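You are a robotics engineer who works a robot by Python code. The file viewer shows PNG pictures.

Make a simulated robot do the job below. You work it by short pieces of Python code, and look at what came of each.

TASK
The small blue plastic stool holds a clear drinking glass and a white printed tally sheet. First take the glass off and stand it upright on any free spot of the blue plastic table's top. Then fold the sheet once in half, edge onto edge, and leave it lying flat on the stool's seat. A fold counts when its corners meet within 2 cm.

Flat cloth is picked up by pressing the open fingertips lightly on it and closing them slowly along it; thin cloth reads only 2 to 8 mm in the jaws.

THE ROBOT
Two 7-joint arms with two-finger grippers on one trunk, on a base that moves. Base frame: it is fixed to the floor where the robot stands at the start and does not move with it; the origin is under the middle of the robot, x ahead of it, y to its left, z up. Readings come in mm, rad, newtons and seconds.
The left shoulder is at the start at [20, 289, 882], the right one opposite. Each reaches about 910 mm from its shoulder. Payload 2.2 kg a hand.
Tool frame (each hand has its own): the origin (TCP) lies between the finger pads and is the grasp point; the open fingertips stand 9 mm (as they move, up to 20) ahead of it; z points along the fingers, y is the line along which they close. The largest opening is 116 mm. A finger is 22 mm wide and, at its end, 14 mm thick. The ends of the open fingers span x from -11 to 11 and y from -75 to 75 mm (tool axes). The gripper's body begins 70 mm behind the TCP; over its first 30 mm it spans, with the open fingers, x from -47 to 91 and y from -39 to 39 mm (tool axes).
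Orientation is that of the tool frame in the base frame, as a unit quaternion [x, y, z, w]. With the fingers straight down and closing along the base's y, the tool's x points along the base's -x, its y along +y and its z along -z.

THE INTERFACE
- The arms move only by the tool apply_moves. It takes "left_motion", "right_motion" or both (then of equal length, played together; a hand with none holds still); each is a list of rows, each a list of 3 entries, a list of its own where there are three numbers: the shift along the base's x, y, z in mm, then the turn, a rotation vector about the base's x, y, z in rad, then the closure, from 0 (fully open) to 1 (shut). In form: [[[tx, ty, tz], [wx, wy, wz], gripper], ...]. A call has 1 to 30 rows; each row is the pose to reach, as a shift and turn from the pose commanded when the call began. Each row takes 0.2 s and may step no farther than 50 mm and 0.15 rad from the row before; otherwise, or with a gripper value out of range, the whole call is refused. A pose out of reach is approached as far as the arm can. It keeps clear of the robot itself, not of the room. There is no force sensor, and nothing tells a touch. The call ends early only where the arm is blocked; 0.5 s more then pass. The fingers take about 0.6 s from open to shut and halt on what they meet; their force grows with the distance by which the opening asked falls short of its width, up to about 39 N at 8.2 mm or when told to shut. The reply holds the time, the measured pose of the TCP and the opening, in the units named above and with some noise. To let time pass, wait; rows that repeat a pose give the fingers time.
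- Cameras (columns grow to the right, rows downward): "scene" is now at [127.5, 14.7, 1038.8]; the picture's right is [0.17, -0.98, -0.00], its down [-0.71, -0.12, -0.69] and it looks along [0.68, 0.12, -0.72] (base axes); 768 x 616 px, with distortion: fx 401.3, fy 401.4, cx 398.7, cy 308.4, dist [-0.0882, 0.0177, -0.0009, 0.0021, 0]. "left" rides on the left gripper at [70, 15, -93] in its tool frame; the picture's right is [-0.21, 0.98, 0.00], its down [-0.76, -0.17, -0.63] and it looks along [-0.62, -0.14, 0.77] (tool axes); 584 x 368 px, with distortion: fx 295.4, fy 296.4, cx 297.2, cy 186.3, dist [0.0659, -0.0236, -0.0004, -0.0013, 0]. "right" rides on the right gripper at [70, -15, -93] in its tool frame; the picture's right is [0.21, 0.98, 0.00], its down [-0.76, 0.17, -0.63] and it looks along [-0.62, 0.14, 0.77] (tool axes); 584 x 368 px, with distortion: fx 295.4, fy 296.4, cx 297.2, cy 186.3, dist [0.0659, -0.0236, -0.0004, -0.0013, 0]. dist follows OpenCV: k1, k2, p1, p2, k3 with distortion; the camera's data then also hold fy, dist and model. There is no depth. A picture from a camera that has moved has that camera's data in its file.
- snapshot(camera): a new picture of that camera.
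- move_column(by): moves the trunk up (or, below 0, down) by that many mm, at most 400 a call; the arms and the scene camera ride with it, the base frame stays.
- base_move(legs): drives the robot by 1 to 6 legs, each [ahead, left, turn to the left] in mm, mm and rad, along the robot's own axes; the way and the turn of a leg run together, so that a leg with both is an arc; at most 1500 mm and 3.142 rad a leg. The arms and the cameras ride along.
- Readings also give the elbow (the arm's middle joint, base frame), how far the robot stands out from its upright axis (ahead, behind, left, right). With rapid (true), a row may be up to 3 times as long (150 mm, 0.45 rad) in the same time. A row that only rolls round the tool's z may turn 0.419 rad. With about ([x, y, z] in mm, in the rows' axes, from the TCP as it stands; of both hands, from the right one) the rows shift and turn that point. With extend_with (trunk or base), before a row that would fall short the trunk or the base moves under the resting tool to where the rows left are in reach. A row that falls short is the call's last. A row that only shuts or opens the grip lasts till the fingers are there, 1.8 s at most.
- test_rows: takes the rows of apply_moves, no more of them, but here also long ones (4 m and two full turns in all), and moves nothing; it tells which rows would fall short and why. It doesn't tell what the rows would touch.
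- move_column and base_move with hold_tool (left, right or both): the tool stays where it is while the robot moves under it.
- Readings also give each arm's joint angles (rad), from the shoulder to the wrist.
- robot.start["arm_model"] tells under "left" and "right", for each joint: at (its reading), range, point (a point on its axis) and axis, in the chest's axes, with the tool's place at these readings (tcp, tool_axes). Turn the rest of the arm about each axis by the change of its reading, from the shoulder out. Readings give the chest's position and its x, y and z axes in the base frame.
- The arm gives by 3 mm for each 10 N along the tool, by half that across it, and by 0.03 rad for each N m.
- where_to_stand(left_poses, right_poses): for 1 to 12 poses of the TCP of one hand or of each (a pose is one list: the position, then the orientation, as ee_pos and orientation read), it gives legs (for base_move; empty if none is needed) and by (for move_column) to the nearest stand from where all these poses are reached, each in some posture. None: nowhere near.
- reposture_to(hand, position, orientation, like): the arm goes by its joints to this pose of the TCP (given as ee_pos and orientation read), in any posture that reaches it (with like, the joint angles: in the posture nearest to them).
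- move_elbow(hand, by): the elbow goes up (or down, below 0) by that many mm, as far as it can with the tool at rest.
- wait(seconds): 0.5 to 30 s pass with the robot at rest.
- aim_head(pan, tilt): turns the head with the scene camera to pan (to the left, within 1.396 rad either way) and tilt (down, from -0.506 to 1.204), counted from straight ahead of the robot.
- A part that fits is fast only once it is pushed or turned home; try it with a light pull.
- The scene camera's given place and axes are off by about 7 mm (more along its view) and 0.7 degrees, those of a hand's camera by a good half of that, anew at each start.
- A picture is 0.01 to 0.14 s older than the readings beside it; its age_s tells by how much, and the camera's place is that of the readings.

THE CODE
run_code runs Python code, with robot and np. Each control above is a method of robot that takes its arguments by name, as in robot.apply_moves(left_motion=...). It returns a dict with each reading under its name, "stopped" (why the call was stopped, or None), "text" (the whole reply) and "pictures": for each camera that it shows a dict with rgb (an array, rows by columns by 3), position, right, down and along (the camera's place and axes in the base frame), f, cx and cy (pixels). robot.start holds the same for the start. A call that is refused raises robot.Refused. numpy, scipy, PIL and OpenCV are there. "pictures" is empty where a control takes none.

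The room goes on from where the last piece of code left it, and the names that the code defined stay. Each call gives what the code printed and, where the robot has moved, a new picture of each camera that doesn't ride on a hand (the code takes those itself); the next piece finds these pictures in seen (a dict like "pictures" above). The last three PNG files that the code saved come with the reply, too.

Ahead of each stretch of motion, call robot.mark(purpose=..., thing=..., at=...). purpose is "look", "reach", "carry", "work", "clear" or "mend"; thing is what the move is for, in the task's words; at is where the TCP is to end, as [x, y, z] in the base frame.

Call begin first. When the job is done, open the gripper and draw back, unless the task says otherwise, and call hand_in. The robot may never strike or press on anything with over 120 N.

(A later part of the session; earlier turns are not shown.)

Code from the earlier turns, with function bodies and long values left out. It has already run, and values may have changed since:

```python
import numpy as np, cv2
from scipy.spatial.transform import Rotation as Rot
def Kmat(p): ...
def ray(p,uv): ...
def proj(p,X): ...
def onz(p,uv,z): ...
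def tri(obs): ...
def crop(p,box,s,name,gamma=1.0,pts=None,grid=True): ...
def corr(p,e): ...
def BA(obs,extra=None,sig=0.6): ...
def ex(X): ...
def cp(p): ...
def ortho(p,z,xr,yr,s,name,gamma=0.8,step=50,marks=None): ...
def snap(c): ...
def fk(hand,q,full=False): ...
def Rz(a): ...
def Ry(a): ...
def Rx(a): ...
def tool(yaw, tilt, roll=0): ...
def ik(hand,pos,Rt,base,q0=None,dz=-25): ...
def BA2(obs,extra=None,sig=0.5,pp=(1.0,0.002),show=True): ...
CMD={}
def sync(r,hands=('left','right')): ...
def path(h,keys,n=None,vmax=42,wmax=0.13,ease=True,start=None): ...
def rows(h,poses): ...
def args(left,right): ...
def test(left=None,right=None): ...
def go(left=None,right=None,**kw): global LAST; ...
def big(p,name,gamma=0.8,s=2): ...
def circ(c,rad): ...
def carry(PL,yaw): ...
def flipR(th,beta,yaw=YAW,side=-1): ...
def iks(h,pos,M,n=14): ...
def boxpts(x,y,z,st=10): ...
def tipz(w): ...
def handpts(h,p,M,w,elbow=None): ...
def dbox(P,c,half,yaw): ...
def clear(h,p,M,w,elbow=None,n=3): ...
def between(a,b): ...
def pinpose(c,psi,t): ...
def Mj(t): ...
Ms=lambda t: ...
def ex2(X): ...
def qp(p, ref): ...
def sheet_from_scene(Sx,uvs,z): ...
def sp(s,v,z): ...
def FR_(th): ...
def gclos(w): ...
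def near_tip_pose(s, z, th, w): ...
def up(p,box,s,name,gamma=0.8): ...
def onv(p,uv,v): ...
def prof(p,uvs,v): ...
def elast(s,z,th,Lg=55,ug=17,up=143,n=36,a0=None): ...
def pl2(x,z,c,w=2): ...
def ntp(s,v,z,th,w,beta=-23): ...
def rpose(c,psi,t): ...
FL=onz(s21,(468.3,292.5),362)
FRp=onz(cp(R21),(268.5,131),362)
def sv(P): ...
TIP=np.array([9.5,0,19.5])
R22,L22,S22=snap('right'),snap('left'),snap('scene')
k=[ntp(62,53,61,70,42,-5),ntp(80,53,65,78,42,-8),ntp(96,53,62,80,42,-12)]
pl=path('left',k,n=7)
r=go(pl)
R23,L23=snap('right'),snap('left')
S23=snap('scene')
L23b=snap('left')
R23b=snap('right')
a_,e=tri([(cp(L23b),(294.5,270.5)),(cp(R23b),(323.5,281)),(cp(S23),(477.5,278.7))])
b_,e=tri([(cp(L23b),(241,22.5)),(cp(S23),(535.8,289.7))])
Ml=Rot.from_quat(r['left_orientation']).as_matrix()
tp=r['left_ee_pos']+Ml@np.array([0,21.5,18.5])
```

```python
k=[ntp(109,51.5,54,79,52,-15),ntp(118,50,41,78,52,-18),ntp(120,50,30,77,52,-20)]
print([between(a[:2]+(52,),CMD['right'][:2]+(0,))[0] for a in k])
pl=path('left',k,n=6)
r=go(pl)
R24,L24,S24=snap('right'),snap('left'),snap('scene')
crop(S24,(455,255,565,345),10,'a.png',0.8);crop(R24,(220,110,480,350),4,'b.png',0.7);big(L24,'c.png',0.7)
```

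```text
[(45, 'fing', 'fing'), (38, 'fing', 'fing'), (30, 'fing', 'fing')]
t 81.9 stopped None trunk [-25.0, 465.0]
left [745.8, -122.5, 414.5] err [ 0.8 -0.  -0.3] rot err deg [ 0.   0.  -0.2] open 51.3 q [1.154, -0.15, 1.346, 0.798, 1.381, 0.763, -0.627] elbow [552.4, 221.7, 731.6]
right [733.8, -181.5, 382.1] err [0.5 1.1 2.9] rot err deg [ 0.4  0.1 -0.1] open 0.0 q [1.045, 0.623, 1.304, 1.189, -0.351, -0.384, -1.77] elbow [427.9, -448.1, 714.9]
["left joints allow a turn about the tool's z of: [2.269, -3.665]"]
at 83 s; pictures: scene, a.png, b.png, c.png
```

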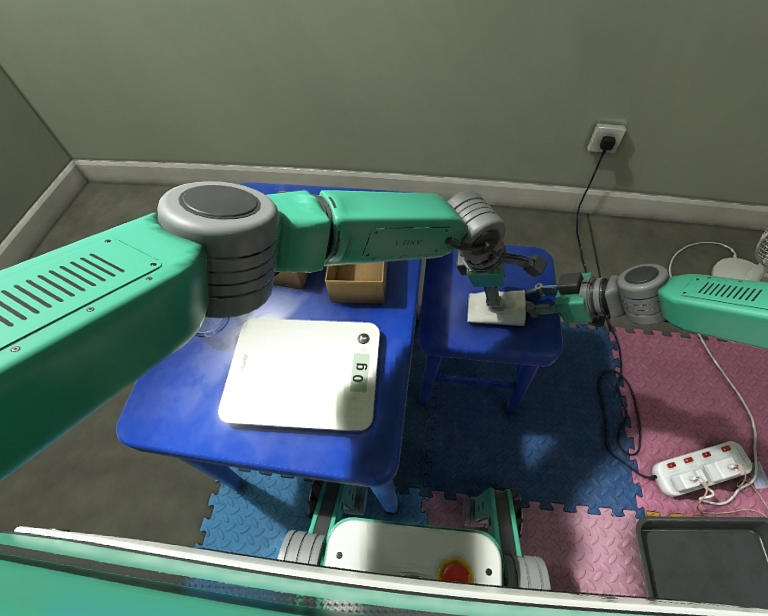

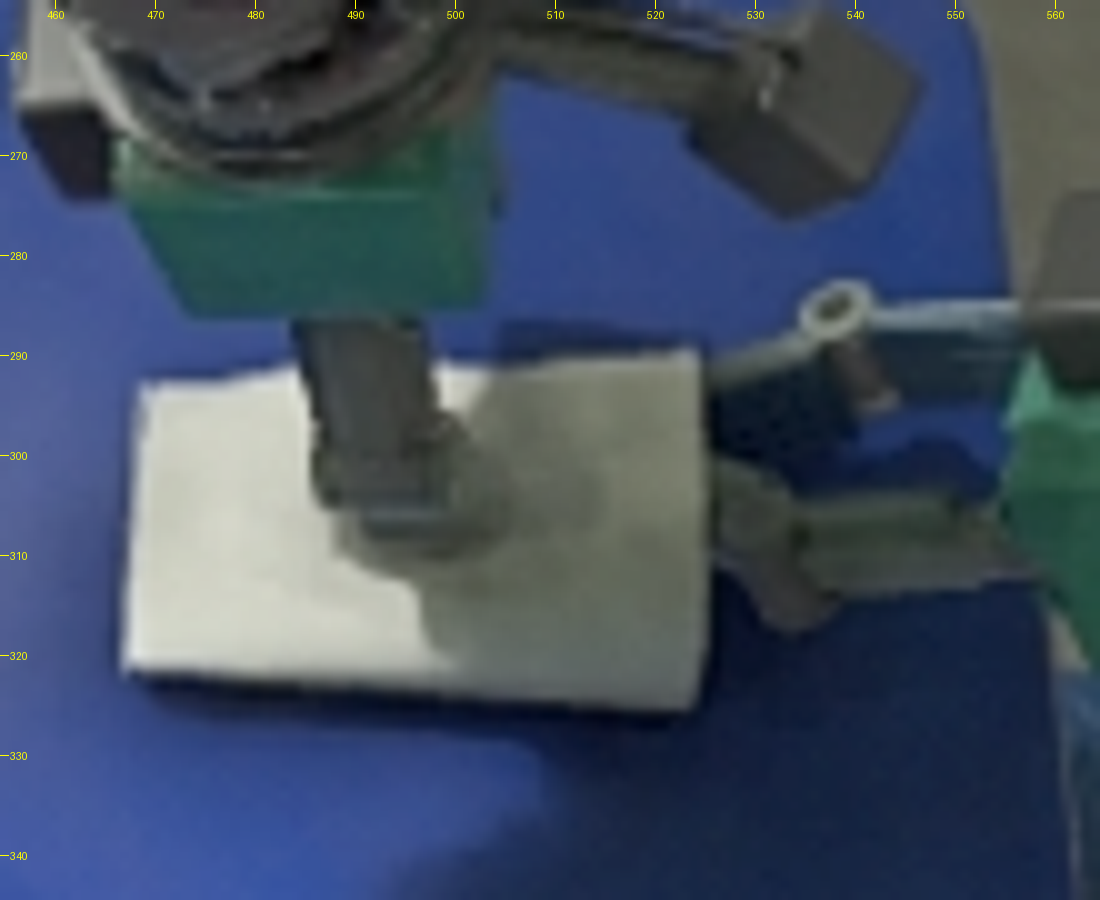

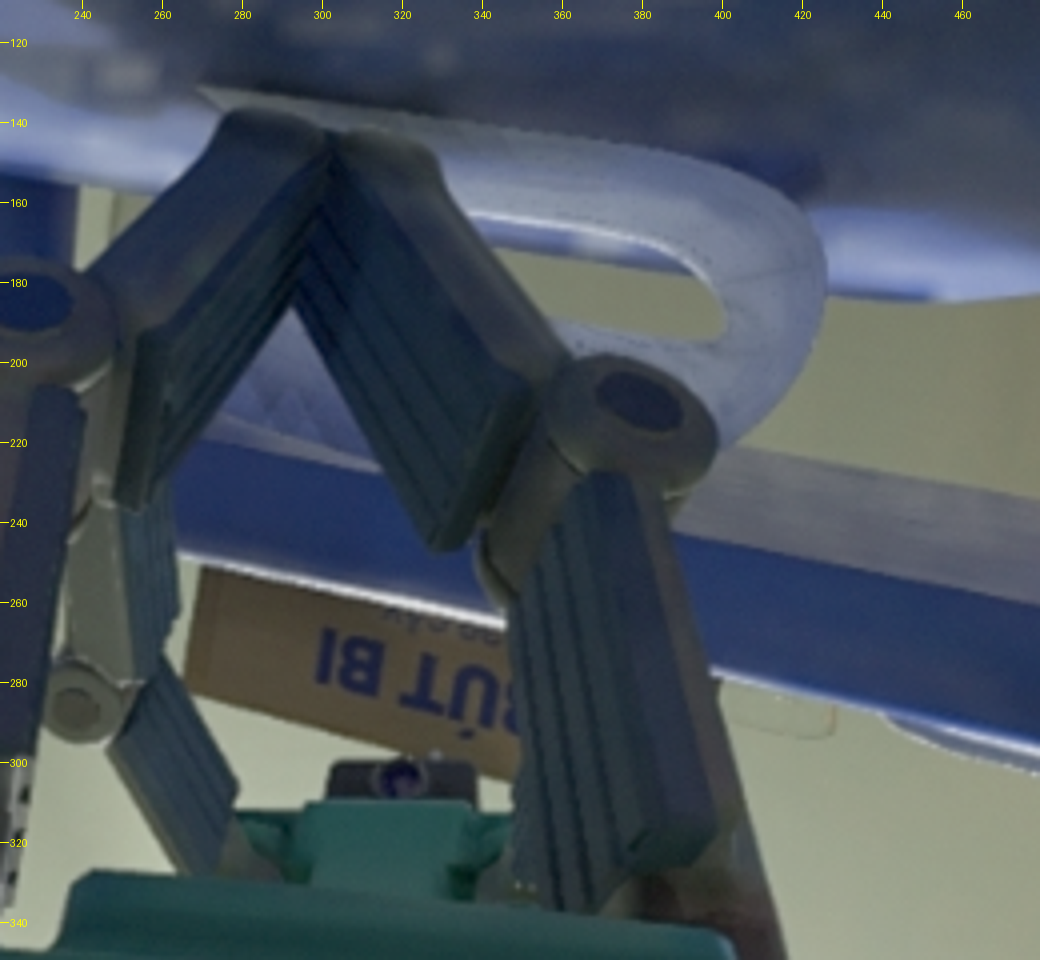

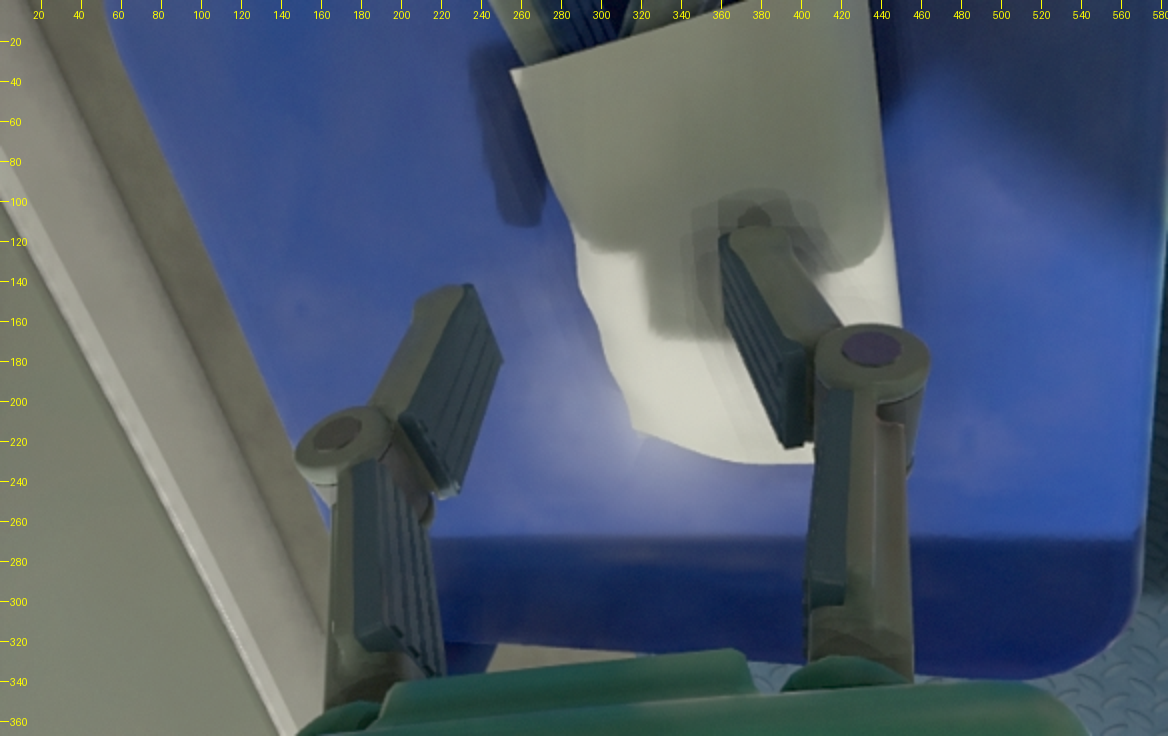

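```python
a_,e=tri([(cp(L24),(315.5,213.5)),(cp(S24),(468.3,292.8))]);print('flap left corner',sv(a_),e)
b_,e=tri([(cp(L24),(254,34.5)),(cp(S24),(524.5,289.2))]);print('flap right corner',sv(b_),e,np.linalg.norm(a_-b_))
print('FL would show at',proj(cp(L24),FL),proj(cp(S24),FL),'FR',proj(cp(L24),FRp))
Ml=Rot.from_quat(r['left_orientation']).as_matrix();tp=r['left_ee_pos']+Ml@np.array([0,26,18.5]);print('near tip',sv(tp),'to edge',np.linalg.norm(np.cross(tp-a_,(b_-a_)/np.linalg.norm(b_-a_))))
prof(cp(R24),[(268.5,131),(335,139.3),(370,143.5),(400,151),(415,158),(424,169),(426,182),(422,197),(412,211),(400,221)],104)
prof(cp(R24),[(342,165),(370,167.5),(388,172),(398,181),(400,190),(394,194.5),(360,189.5)],0)
print(r['chest axes'],r['chest position'])
crop(L24,(270,150,400,260),8,'a.png',1.2)
```

```text
flap left corner [157.    0.3  -1.3] [array([-0.7,  0.6]), array([0.1, 0.3])]
flap right corner [155.5 101.1  33.6] [array([-0. , -3.1]), array([-0.6, -0.2])] 106.6356068123182
FL would show at [[313.6 215.6]] [[468.3 292.5]] FR [[280.4  32.6]]
near tip [120.8  49.8  29.7] to edge 37.7727407539756
   (268.5, 131) [154.7  -0.2] len 0 
   (335, 139.3) [126.5  -0.5] len 28 ang 360
   (370, 143.5) [112.7  -0.6] len 42 ang 359
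   (400, 151) [101.2   0.8] len 54 ang 7
   (415, 158) [95.5  2.7] len 60 ang 18
   (424, 169) [91.7  6.3] len 65 ang 44
   (426, 182) [90.2 11.1] len 70 ang 73
   (422, 197) [90.7 16.9] len 76 ang 95
   (412, 211) [93.3 22.7] len 82 ang 114
   (400, 221) [97.  27.2] len 88 ang 129
   (342, 165) [127.7   0.3] len 0 
   (370, 167.5) [107.4  -0.9] len 20 ang 357
   (388, 172) [94.4  0.5] len 33 ang 6
   (398, 181) [86.6  5.8] len 43 ang 34
   (400, 190) [84.2 11.9] len 50 ang 69
   (394, 194.5) [87.7 15.8] len 55 ang 132
   (360, 189.5) [111.8  16.2] len 79 ang 179
[[0.9948, -0.1019, -0.0041], [0.1019, 0.9948, 0.0021], [0.0039, -0.0025, 1.0]] [194.9, 51.7, 891.3]
at 83 s; pictures: a.png
```

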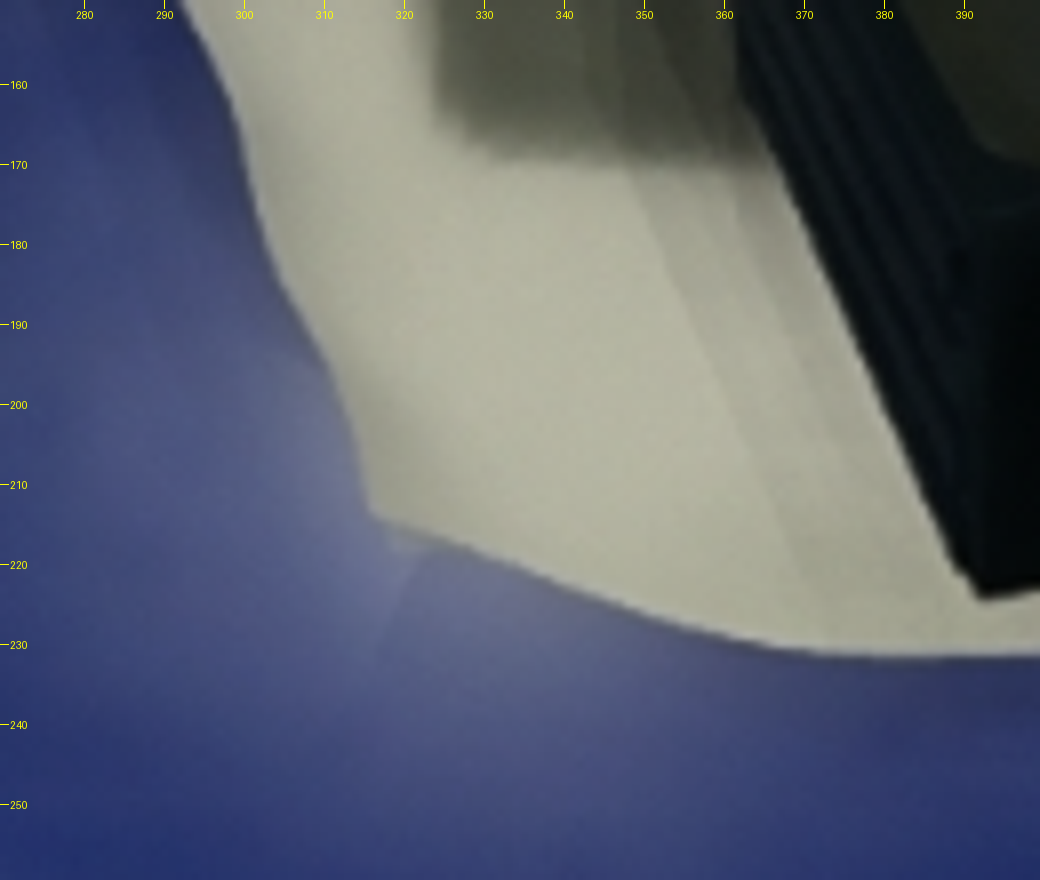

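```python
pl=[ntp(s,50,z,77,52,-20) for s,z in((119.8,26),(119.5,21),(119.2,17),(119,15),(119,13.5),(118.8,12),(118.7,11),(118.6,10),(118.6,10))]
cp0=CMD['right'][0]+CMD['right'][1]@TIP;s0=sv(cp0);print(s0)
def rp_(s,v,z,psi=63,t=52): return rpose(sp(s,v,z),psi,t)
pr=[CMD['right']]*3+[rp_(s0[0],s0[1]+0.5,s0[2]+3.5),rp_(s0[0]-1,s0[1]+7,s0[2]+5),rp_(s0[0]-3,s0[1]+18,s0[2]+5),rp_(s0[0]-8,s0[1]+30,s0[2]+7),rp_(s0[0]-18,s0[1]+38,s0[2]+13,65),rp_(s0[0]-28,s0[1]+39,s0[2]+20,67)]
test(pl,pr)
r=go(pl,pr)
R25,L25,S25=snap('right'),snap('left'),snap('scene')
crop(S25,(455,255,565,345),10,'a.png',0.8);big(R25,'b.png',0.7);big(L25,'c.png',0.7)
```

```text
[141.5  95.8  -2.3]
every row is in reach
t 84.9 stopped None trunk [-25.0, 465.0]
left [744.5, -124.3, 393.3] err [ 0.9 -2.  -1.5] rot err deg [ 0.2  0.  -0.2] open 51.3 q [1.115, -0.182, 1.346, 0.721, 1.391, 0.737, -0.677] elbow [547.1, 210.3, 719.8]
right [701.5, -216.4, 398.6] err [ 0.9  1.1 -0.6] rot err deg [0.2 0.1 0.1] open 0.0 q [1.079, 0.747, 1.279, 1.304, -0.377, -0.447, -1.801] elbow [404.5, -483.4, 737.3]
["left joints allow a turn about the tool's z of: [2.269, -3.84]", "right joints allow a turn about the tool's z of: [5.76, -1.571]"]
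at 85 s; pictures: scene, a.png, b.png, c.png
```

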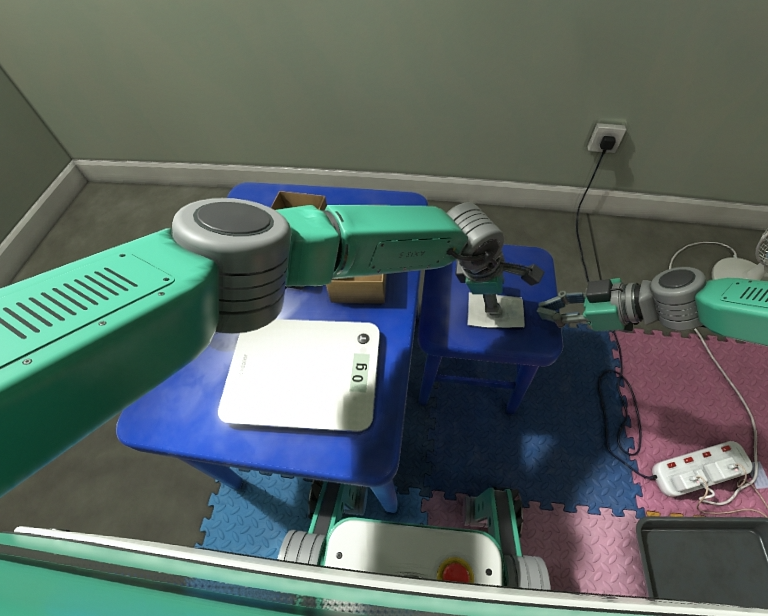

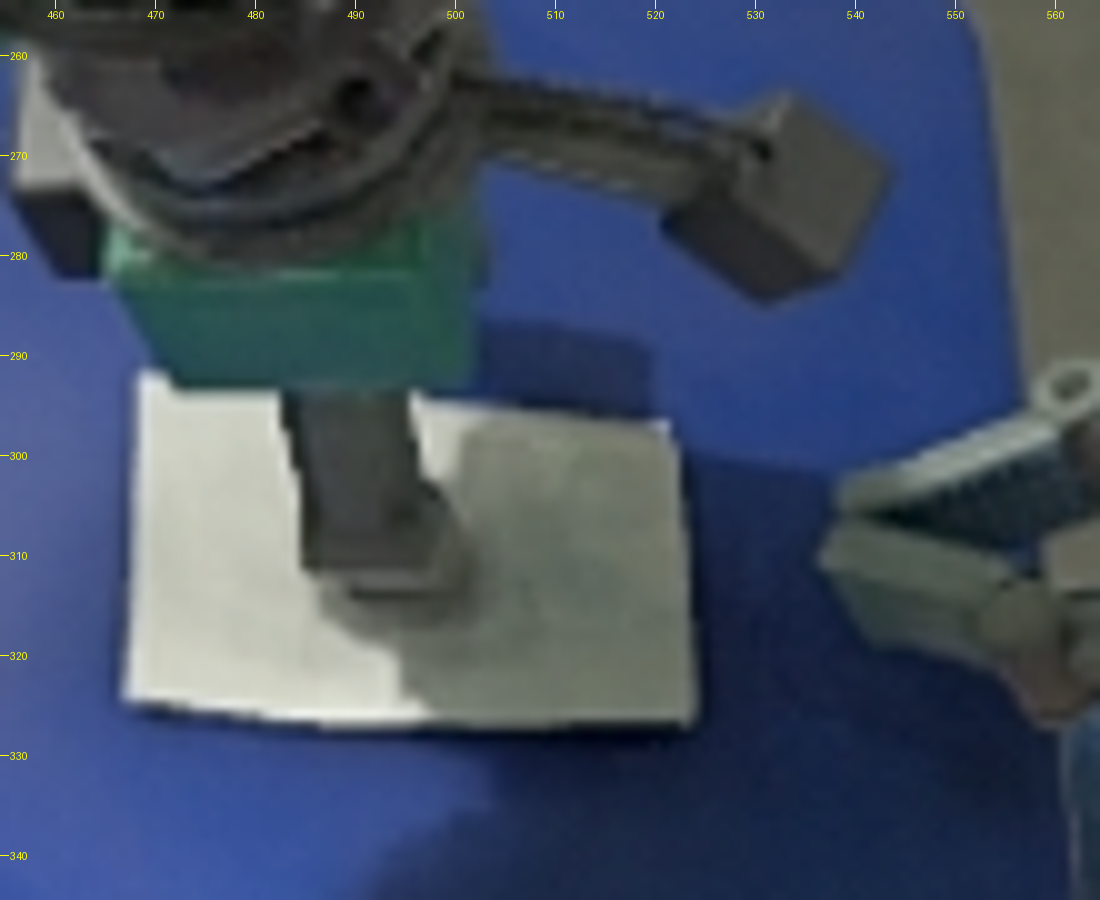

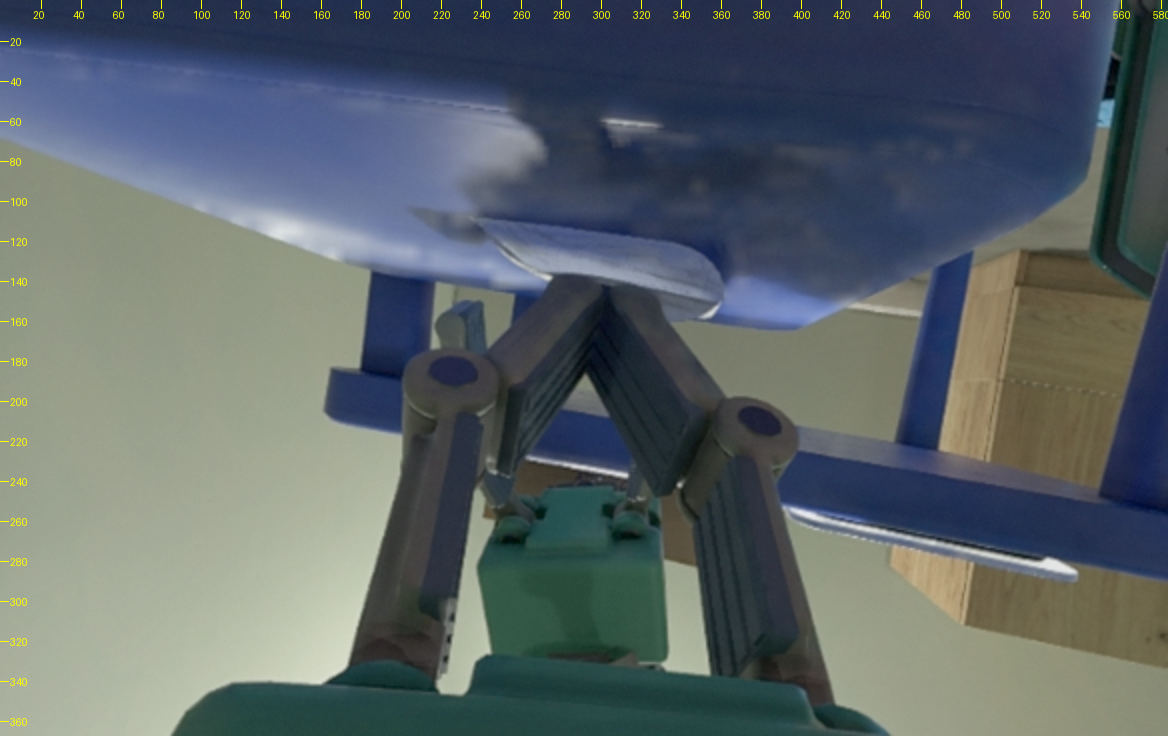

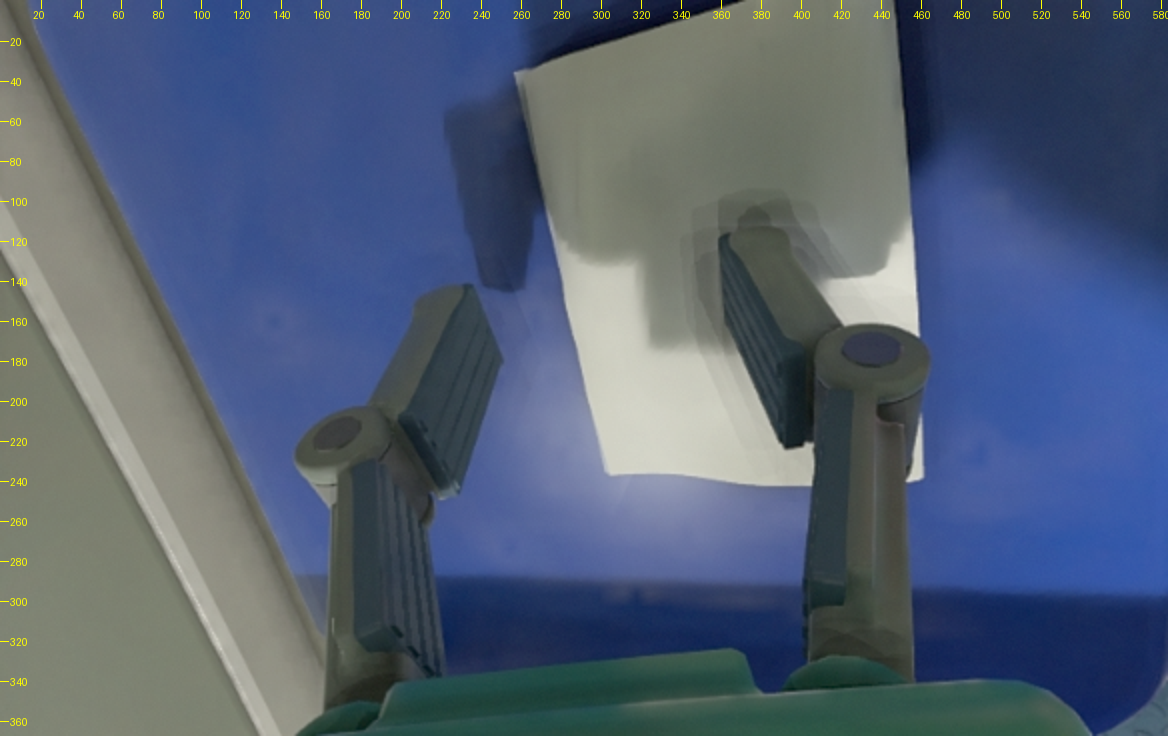

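```python
print('top left',sv(onz(cp(L25),(302.5,236.5),363)),'top right',sv(onz(cp(L25),(260,35),363.5)),'low right',sv(onz(cp(L25),(256,35.5),362)))
pl=[ntp(118.6,49,z,77,52,-20) for z in(8.5,7.2,6.3)]
k=[rp_(98,118,26,75,47),rp_(88,84,22,82,43)]
print([between(pl[-1][:2]+(52,),a[:2]+(0,))[:2] for a in k+[rp_(88,84,1,82,43)]],clear('right',*rp_(88,84,1,82,43)[:2],0))
pr=path('right',k,n=6)
robot.mark(purpose='work',thing='white printed tally sheet',at=rp_(88,84,1,82,43)[0].round().tolist())
r=go(pl,pr)
R26,L26,S26=snap('right'),snap('left'),snap('scene')
crop(S26,(455,255,565,345),10,'a.png',0.8);crop(R26,(120,60,440,240),4,'b.png',0.7);big(L26,'c.png',0.7)
```

```text
top left [156.9  -0.1   1. ] top right [155.9 103.9   1.5] low right [158.5 104.4   0. ]
[[(39, 'cam', 'body'), (51, 'cam', 'fing')], [(1, 'cam', 'body'), (19, 'fing', 'fing')], [(6, 'cam', 'body'), (12, 'fing', 'fing')]] [(-3, 'fing', 'seat'), (24, 'cam', 'seat'), (38, 'body', 'seat')]
t 86.5 stopped None trunk [-25.0, 465.0]
left [744.8, -123.0, 390.5] err [ 1.1 -1.7 -0.6] rot err deg [ 0.2  0.  -0.2] open 51.3 q [1.108, -0.183, 1.346, 0.709, 1.395, 0.735, -0.689] elbow [543.8, 211.1, 717.8]
right [686.3, -160.6, 402.9] err [ 0.8  0.5 -1.8] rot err deg [-0.1  0.1 -0.1] open 0.0 q [1.269, 0.599, 1.054, 1.333, -0.572, -0.494, -1.611] elbow [457.7, -447.0, 772.9]
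["left joints allow a turn about the tool's z of: [2.269, -3.84]", "right joints allow a turn about the tool's z of: [5.76, -1.745]"]
at 86 s; pictures: scene, a.png, b.png, c.png
```

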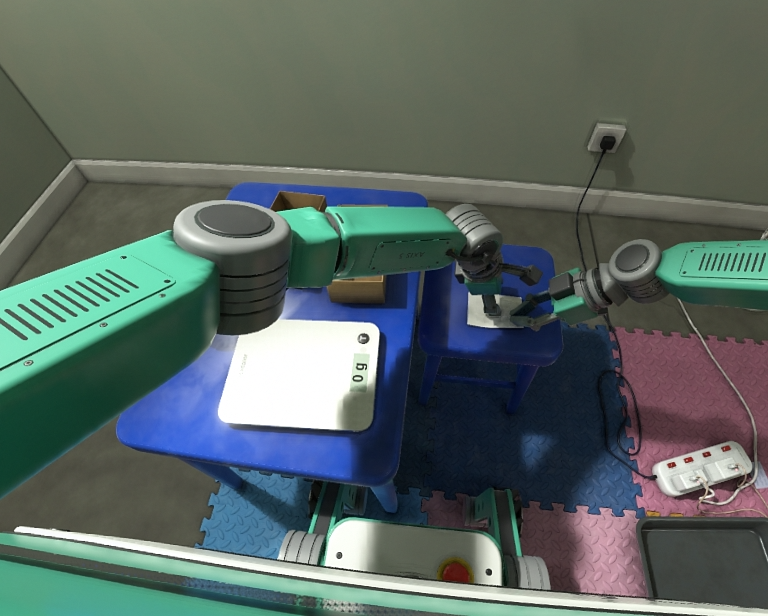

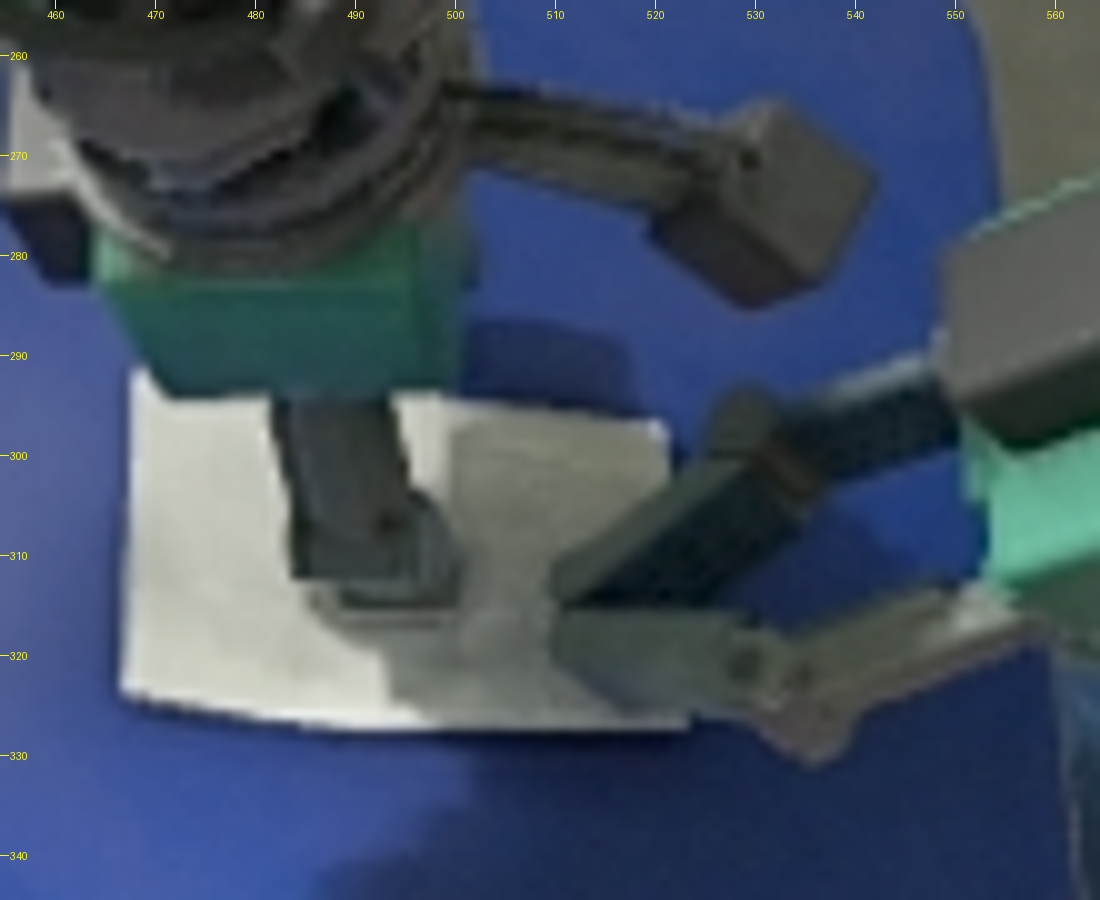

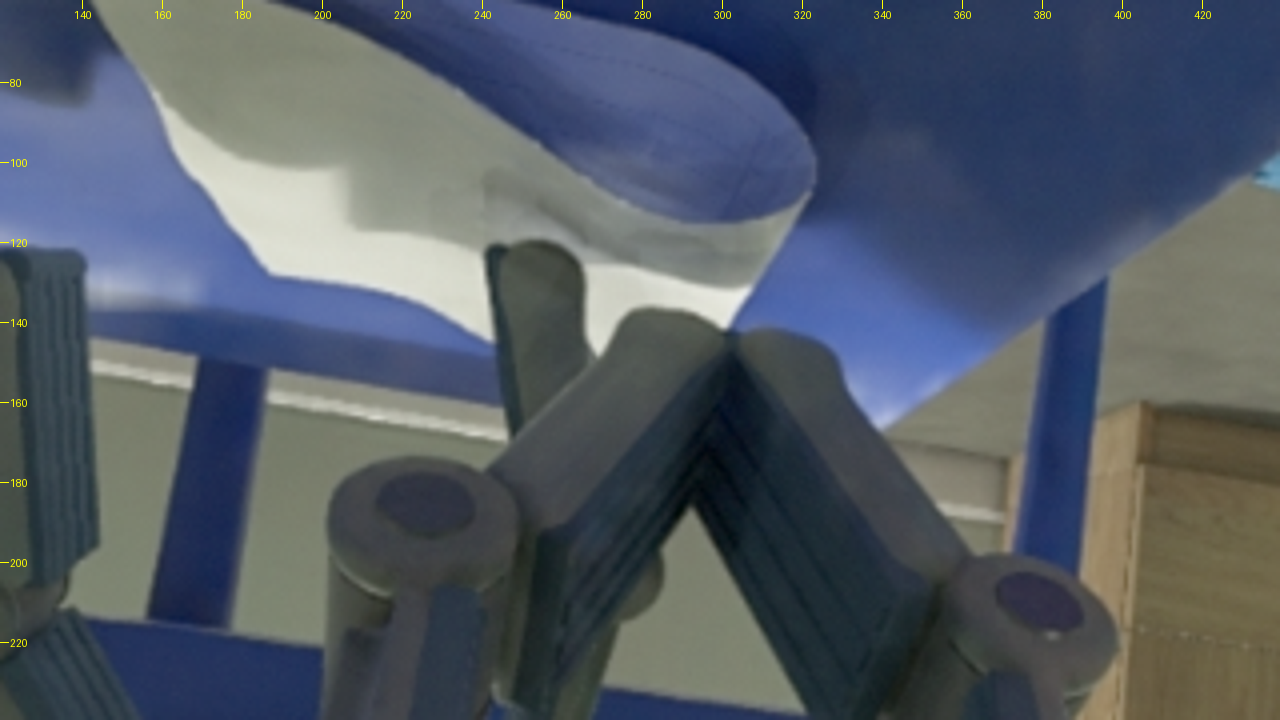

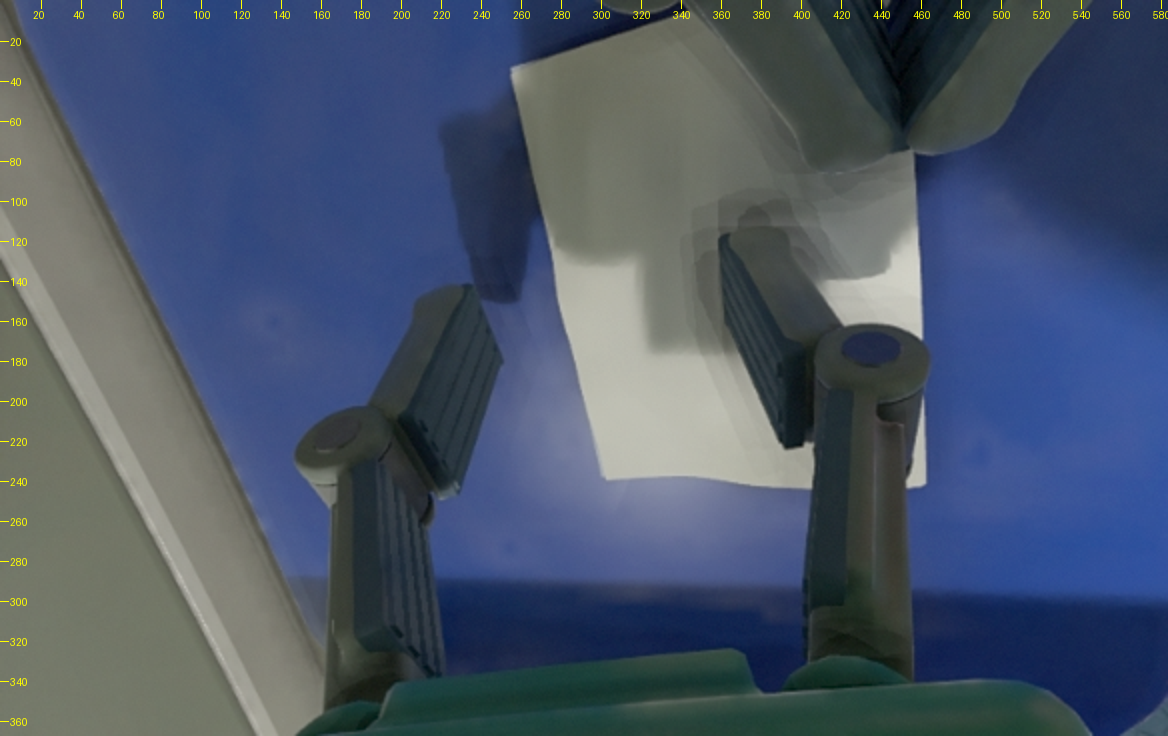

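```python
prof(cp(R26),[(250,60),(280,66),(300,74),(315,86),(323,100),(318,111),(300,115.5),(280,111),(255,96),(230,80),(200,64)],104)
pr=[rp_(89,86,z,82,45) for z in(17,11,6,2.5,0,-2,-2)]
print([between(CMD['left'][:2]+(52,),a[:2]+(0,))[0] for a in pr[::2]])
r=go(right=pr)
R27,L27,S27=snap('right'),snap('left'),snap('scene')
crop(S27,(455,255,565,345),10,'a.png',0.8);crop(R27,(120,60,440,240),4,'b.png',0.7);big(L27,'c.png',0.7)
```

```text
(250, 60) [114.8   1. ] len 0 
   (280, 66) [103.4   0.6] len 11 ang 358
   (300, 74) [95.5  2. ] len 19 ang 10
   (315, 86) [89.   5.4] len 27 ang 28
   (323, 100) [85.2 10.3] len 33 ang 52
   (318, 111) [86.5 15. ] len 38 ang 106
   (300, 115.5) [93.1 18.2] len 45 ang 154
   (280, 111) [100.8  18.1] len 53 ang 181
   (255, 96) [110.8  14.3] len 63 ang 200
   (230, 80) [120.6  10.4] len 74 ang 202
   (200, 64) [131.8   7. ] len 86 ang 197
[(4, 'cam', 'body'), (8, 'cam', 'body'), (12, 'cam', 'body'), (13, 'cam', 'body')]
t 87.9 stopped None trunk [-25.0, 465.0]
left [744.9, -122.7, 390.5] err [ 1.2 -1.4 -0.6] rot err deg [ 0.2  0.  -0.2] open 51.3 q [1.108, -0.183, 1.346, 0.707, 1.395, 0.733, -0.689] elbow [543.8, 211.1, 717.8]
right [686.2, -163.4, 382.1] err [0.1 0.5 1.6] rot err deg [0.1 0.  0. ] open 0.0 q [1.173, 0.59, 1.134, 1.244, -0.534, -0.543, -1.717] elbow [449.7, -443.9, 742.8]
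["right joints allow a turn about the tool's z of: [5.76, -1.571]"]
at 88 s; pictures: scene, a.png, b.png, c.png
```

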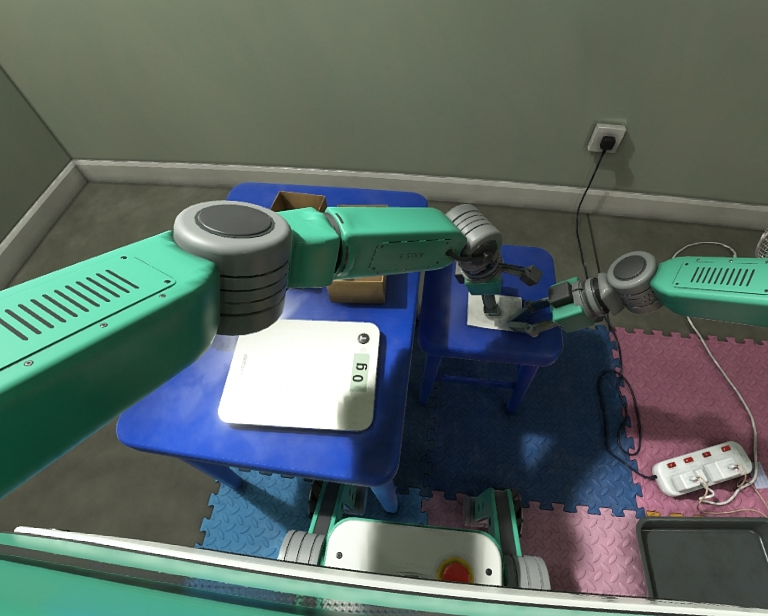

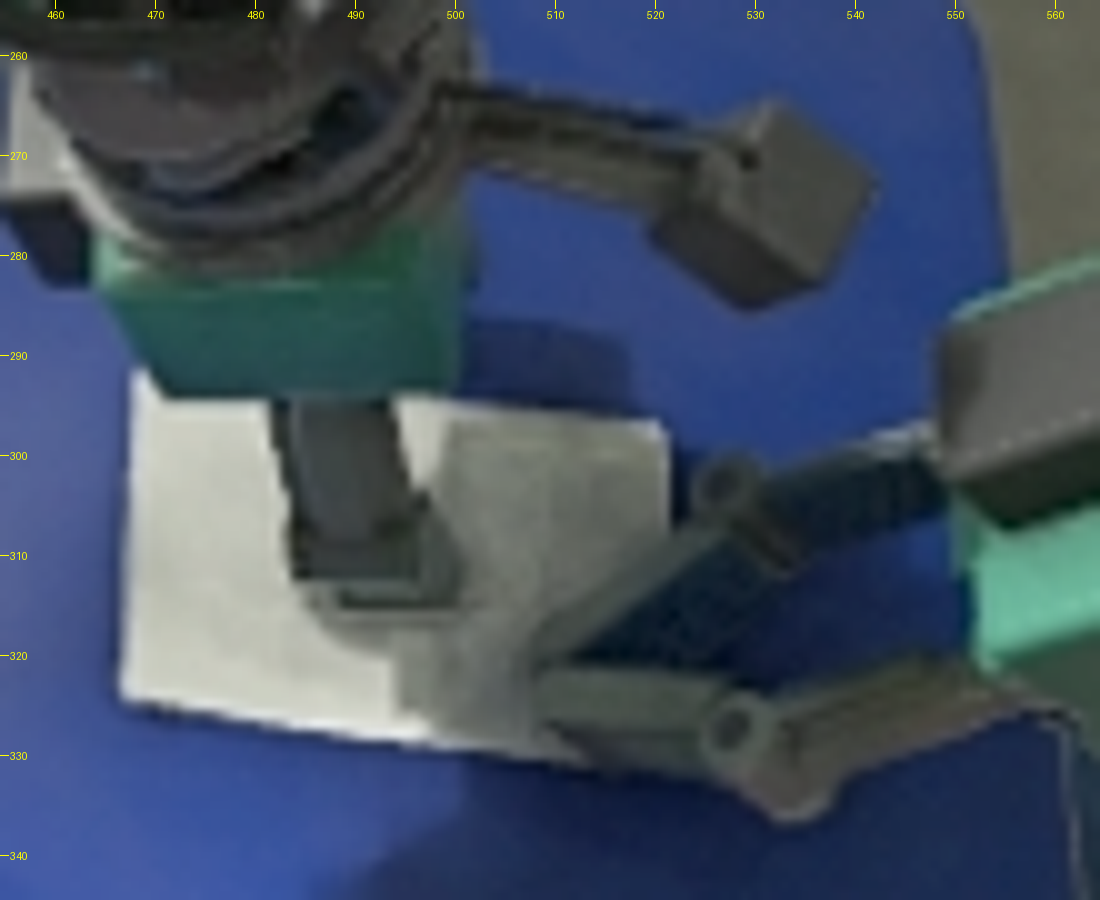

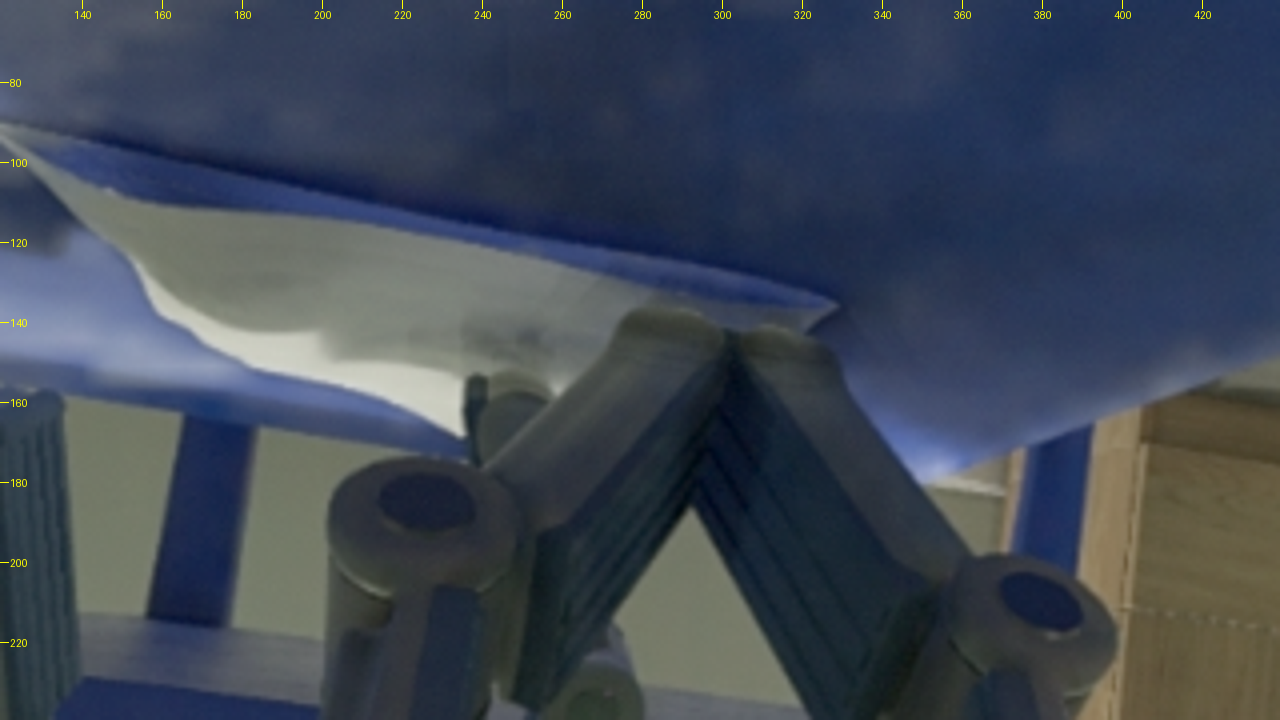

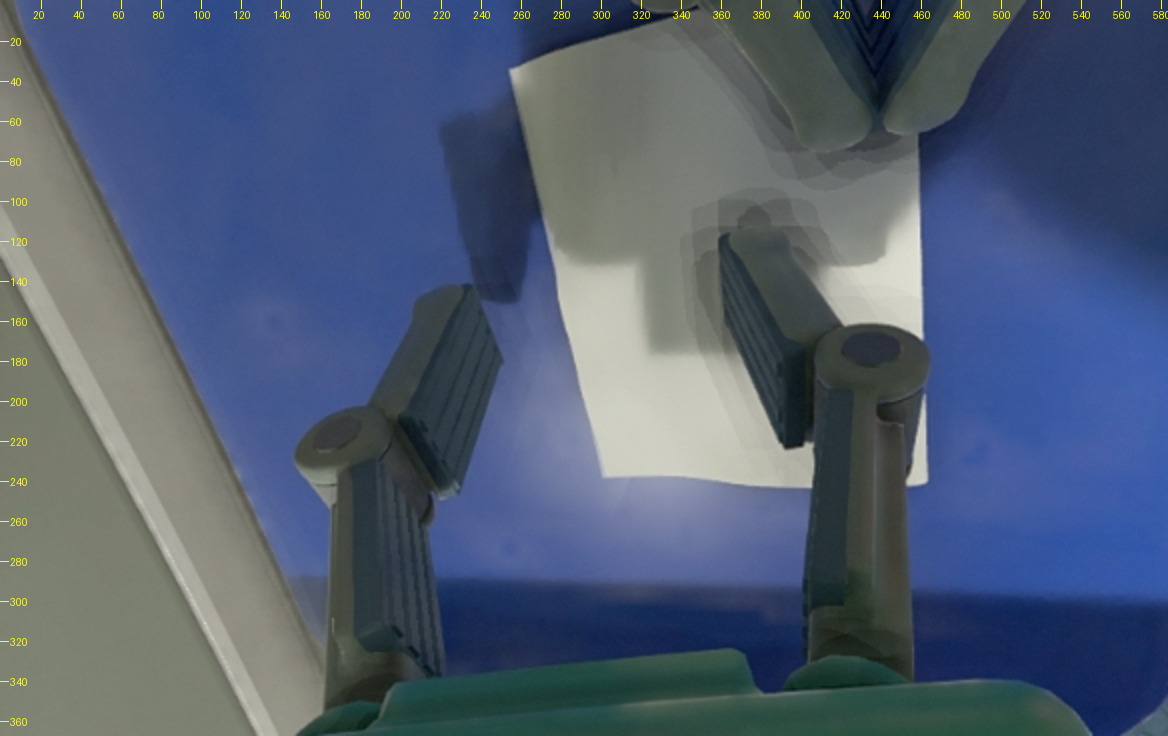

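```python
print('crease',onv(cp(R27),(329,135.7),104))
k=[ntp(117,48,19,77,52,-20),ntp(105,37,26,77,52,-22),ntp(94,26,20,77,52,-23)]
dn=[ntp(93.5,25,z,77,52,-23) for z in(14,9.5,6.5,5,5)]
chk=[between(a[:2]+(52,),CMD['right'][:2]+(0,))[0][0] for a in k+dn[-1:]];print(chk,clear('left',*dn[-1][:2],52))
pl=path('left',k,n=5)+dn
robot.mark(purpose='work',thing='white printed tally sheet',at=dn[-1][0].round().tolist())
test(pl)
if min(chk)>=10:
    r=go(pl)
    R28,L28,S28=snap('right'),snap('left'),snap('scene')
    crop(S28,(455,255,565,345),10,'a.png',0.8);crop(R28,(100,60,420,240),4,'b.png',0.7);big(L28,'c.png',0.7)
```

```text
crease [82.2  2. ]
[15, 28, 36, 36] [(-5, 'fing', 'seat'), (16, 'body', 'table'), (34, 'wrist', 'table')]
every row is in reach
t 90.1 stopped None trunk [-25.0, 465.0]
left [722.6, -93.1, 390.4] err [ 0.1 -0.   1. ] rot err deg [ 0.3  0.  -0.4] open 51.3 q [1.131, -0.028, 1.306, 0.979, 1.316, 0.677, -0.541] elbow [557.6, 264.7, 720.4]
right [686.2, -163.4, 382.1] err [0.1 0.5 1.6] rot err deg [0.1 0.  0. ] open 0.0 q [1.171, 0.59, 1.136, 1.241, -0.532, -0.543, -1.719] elbow [449.7, -443.9, 742.8]
["left joints allow a turn about the tool's z of: [2.443, -4.014]"]
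at 90 s; pictures: scene, a.png, b.png, c.png
```

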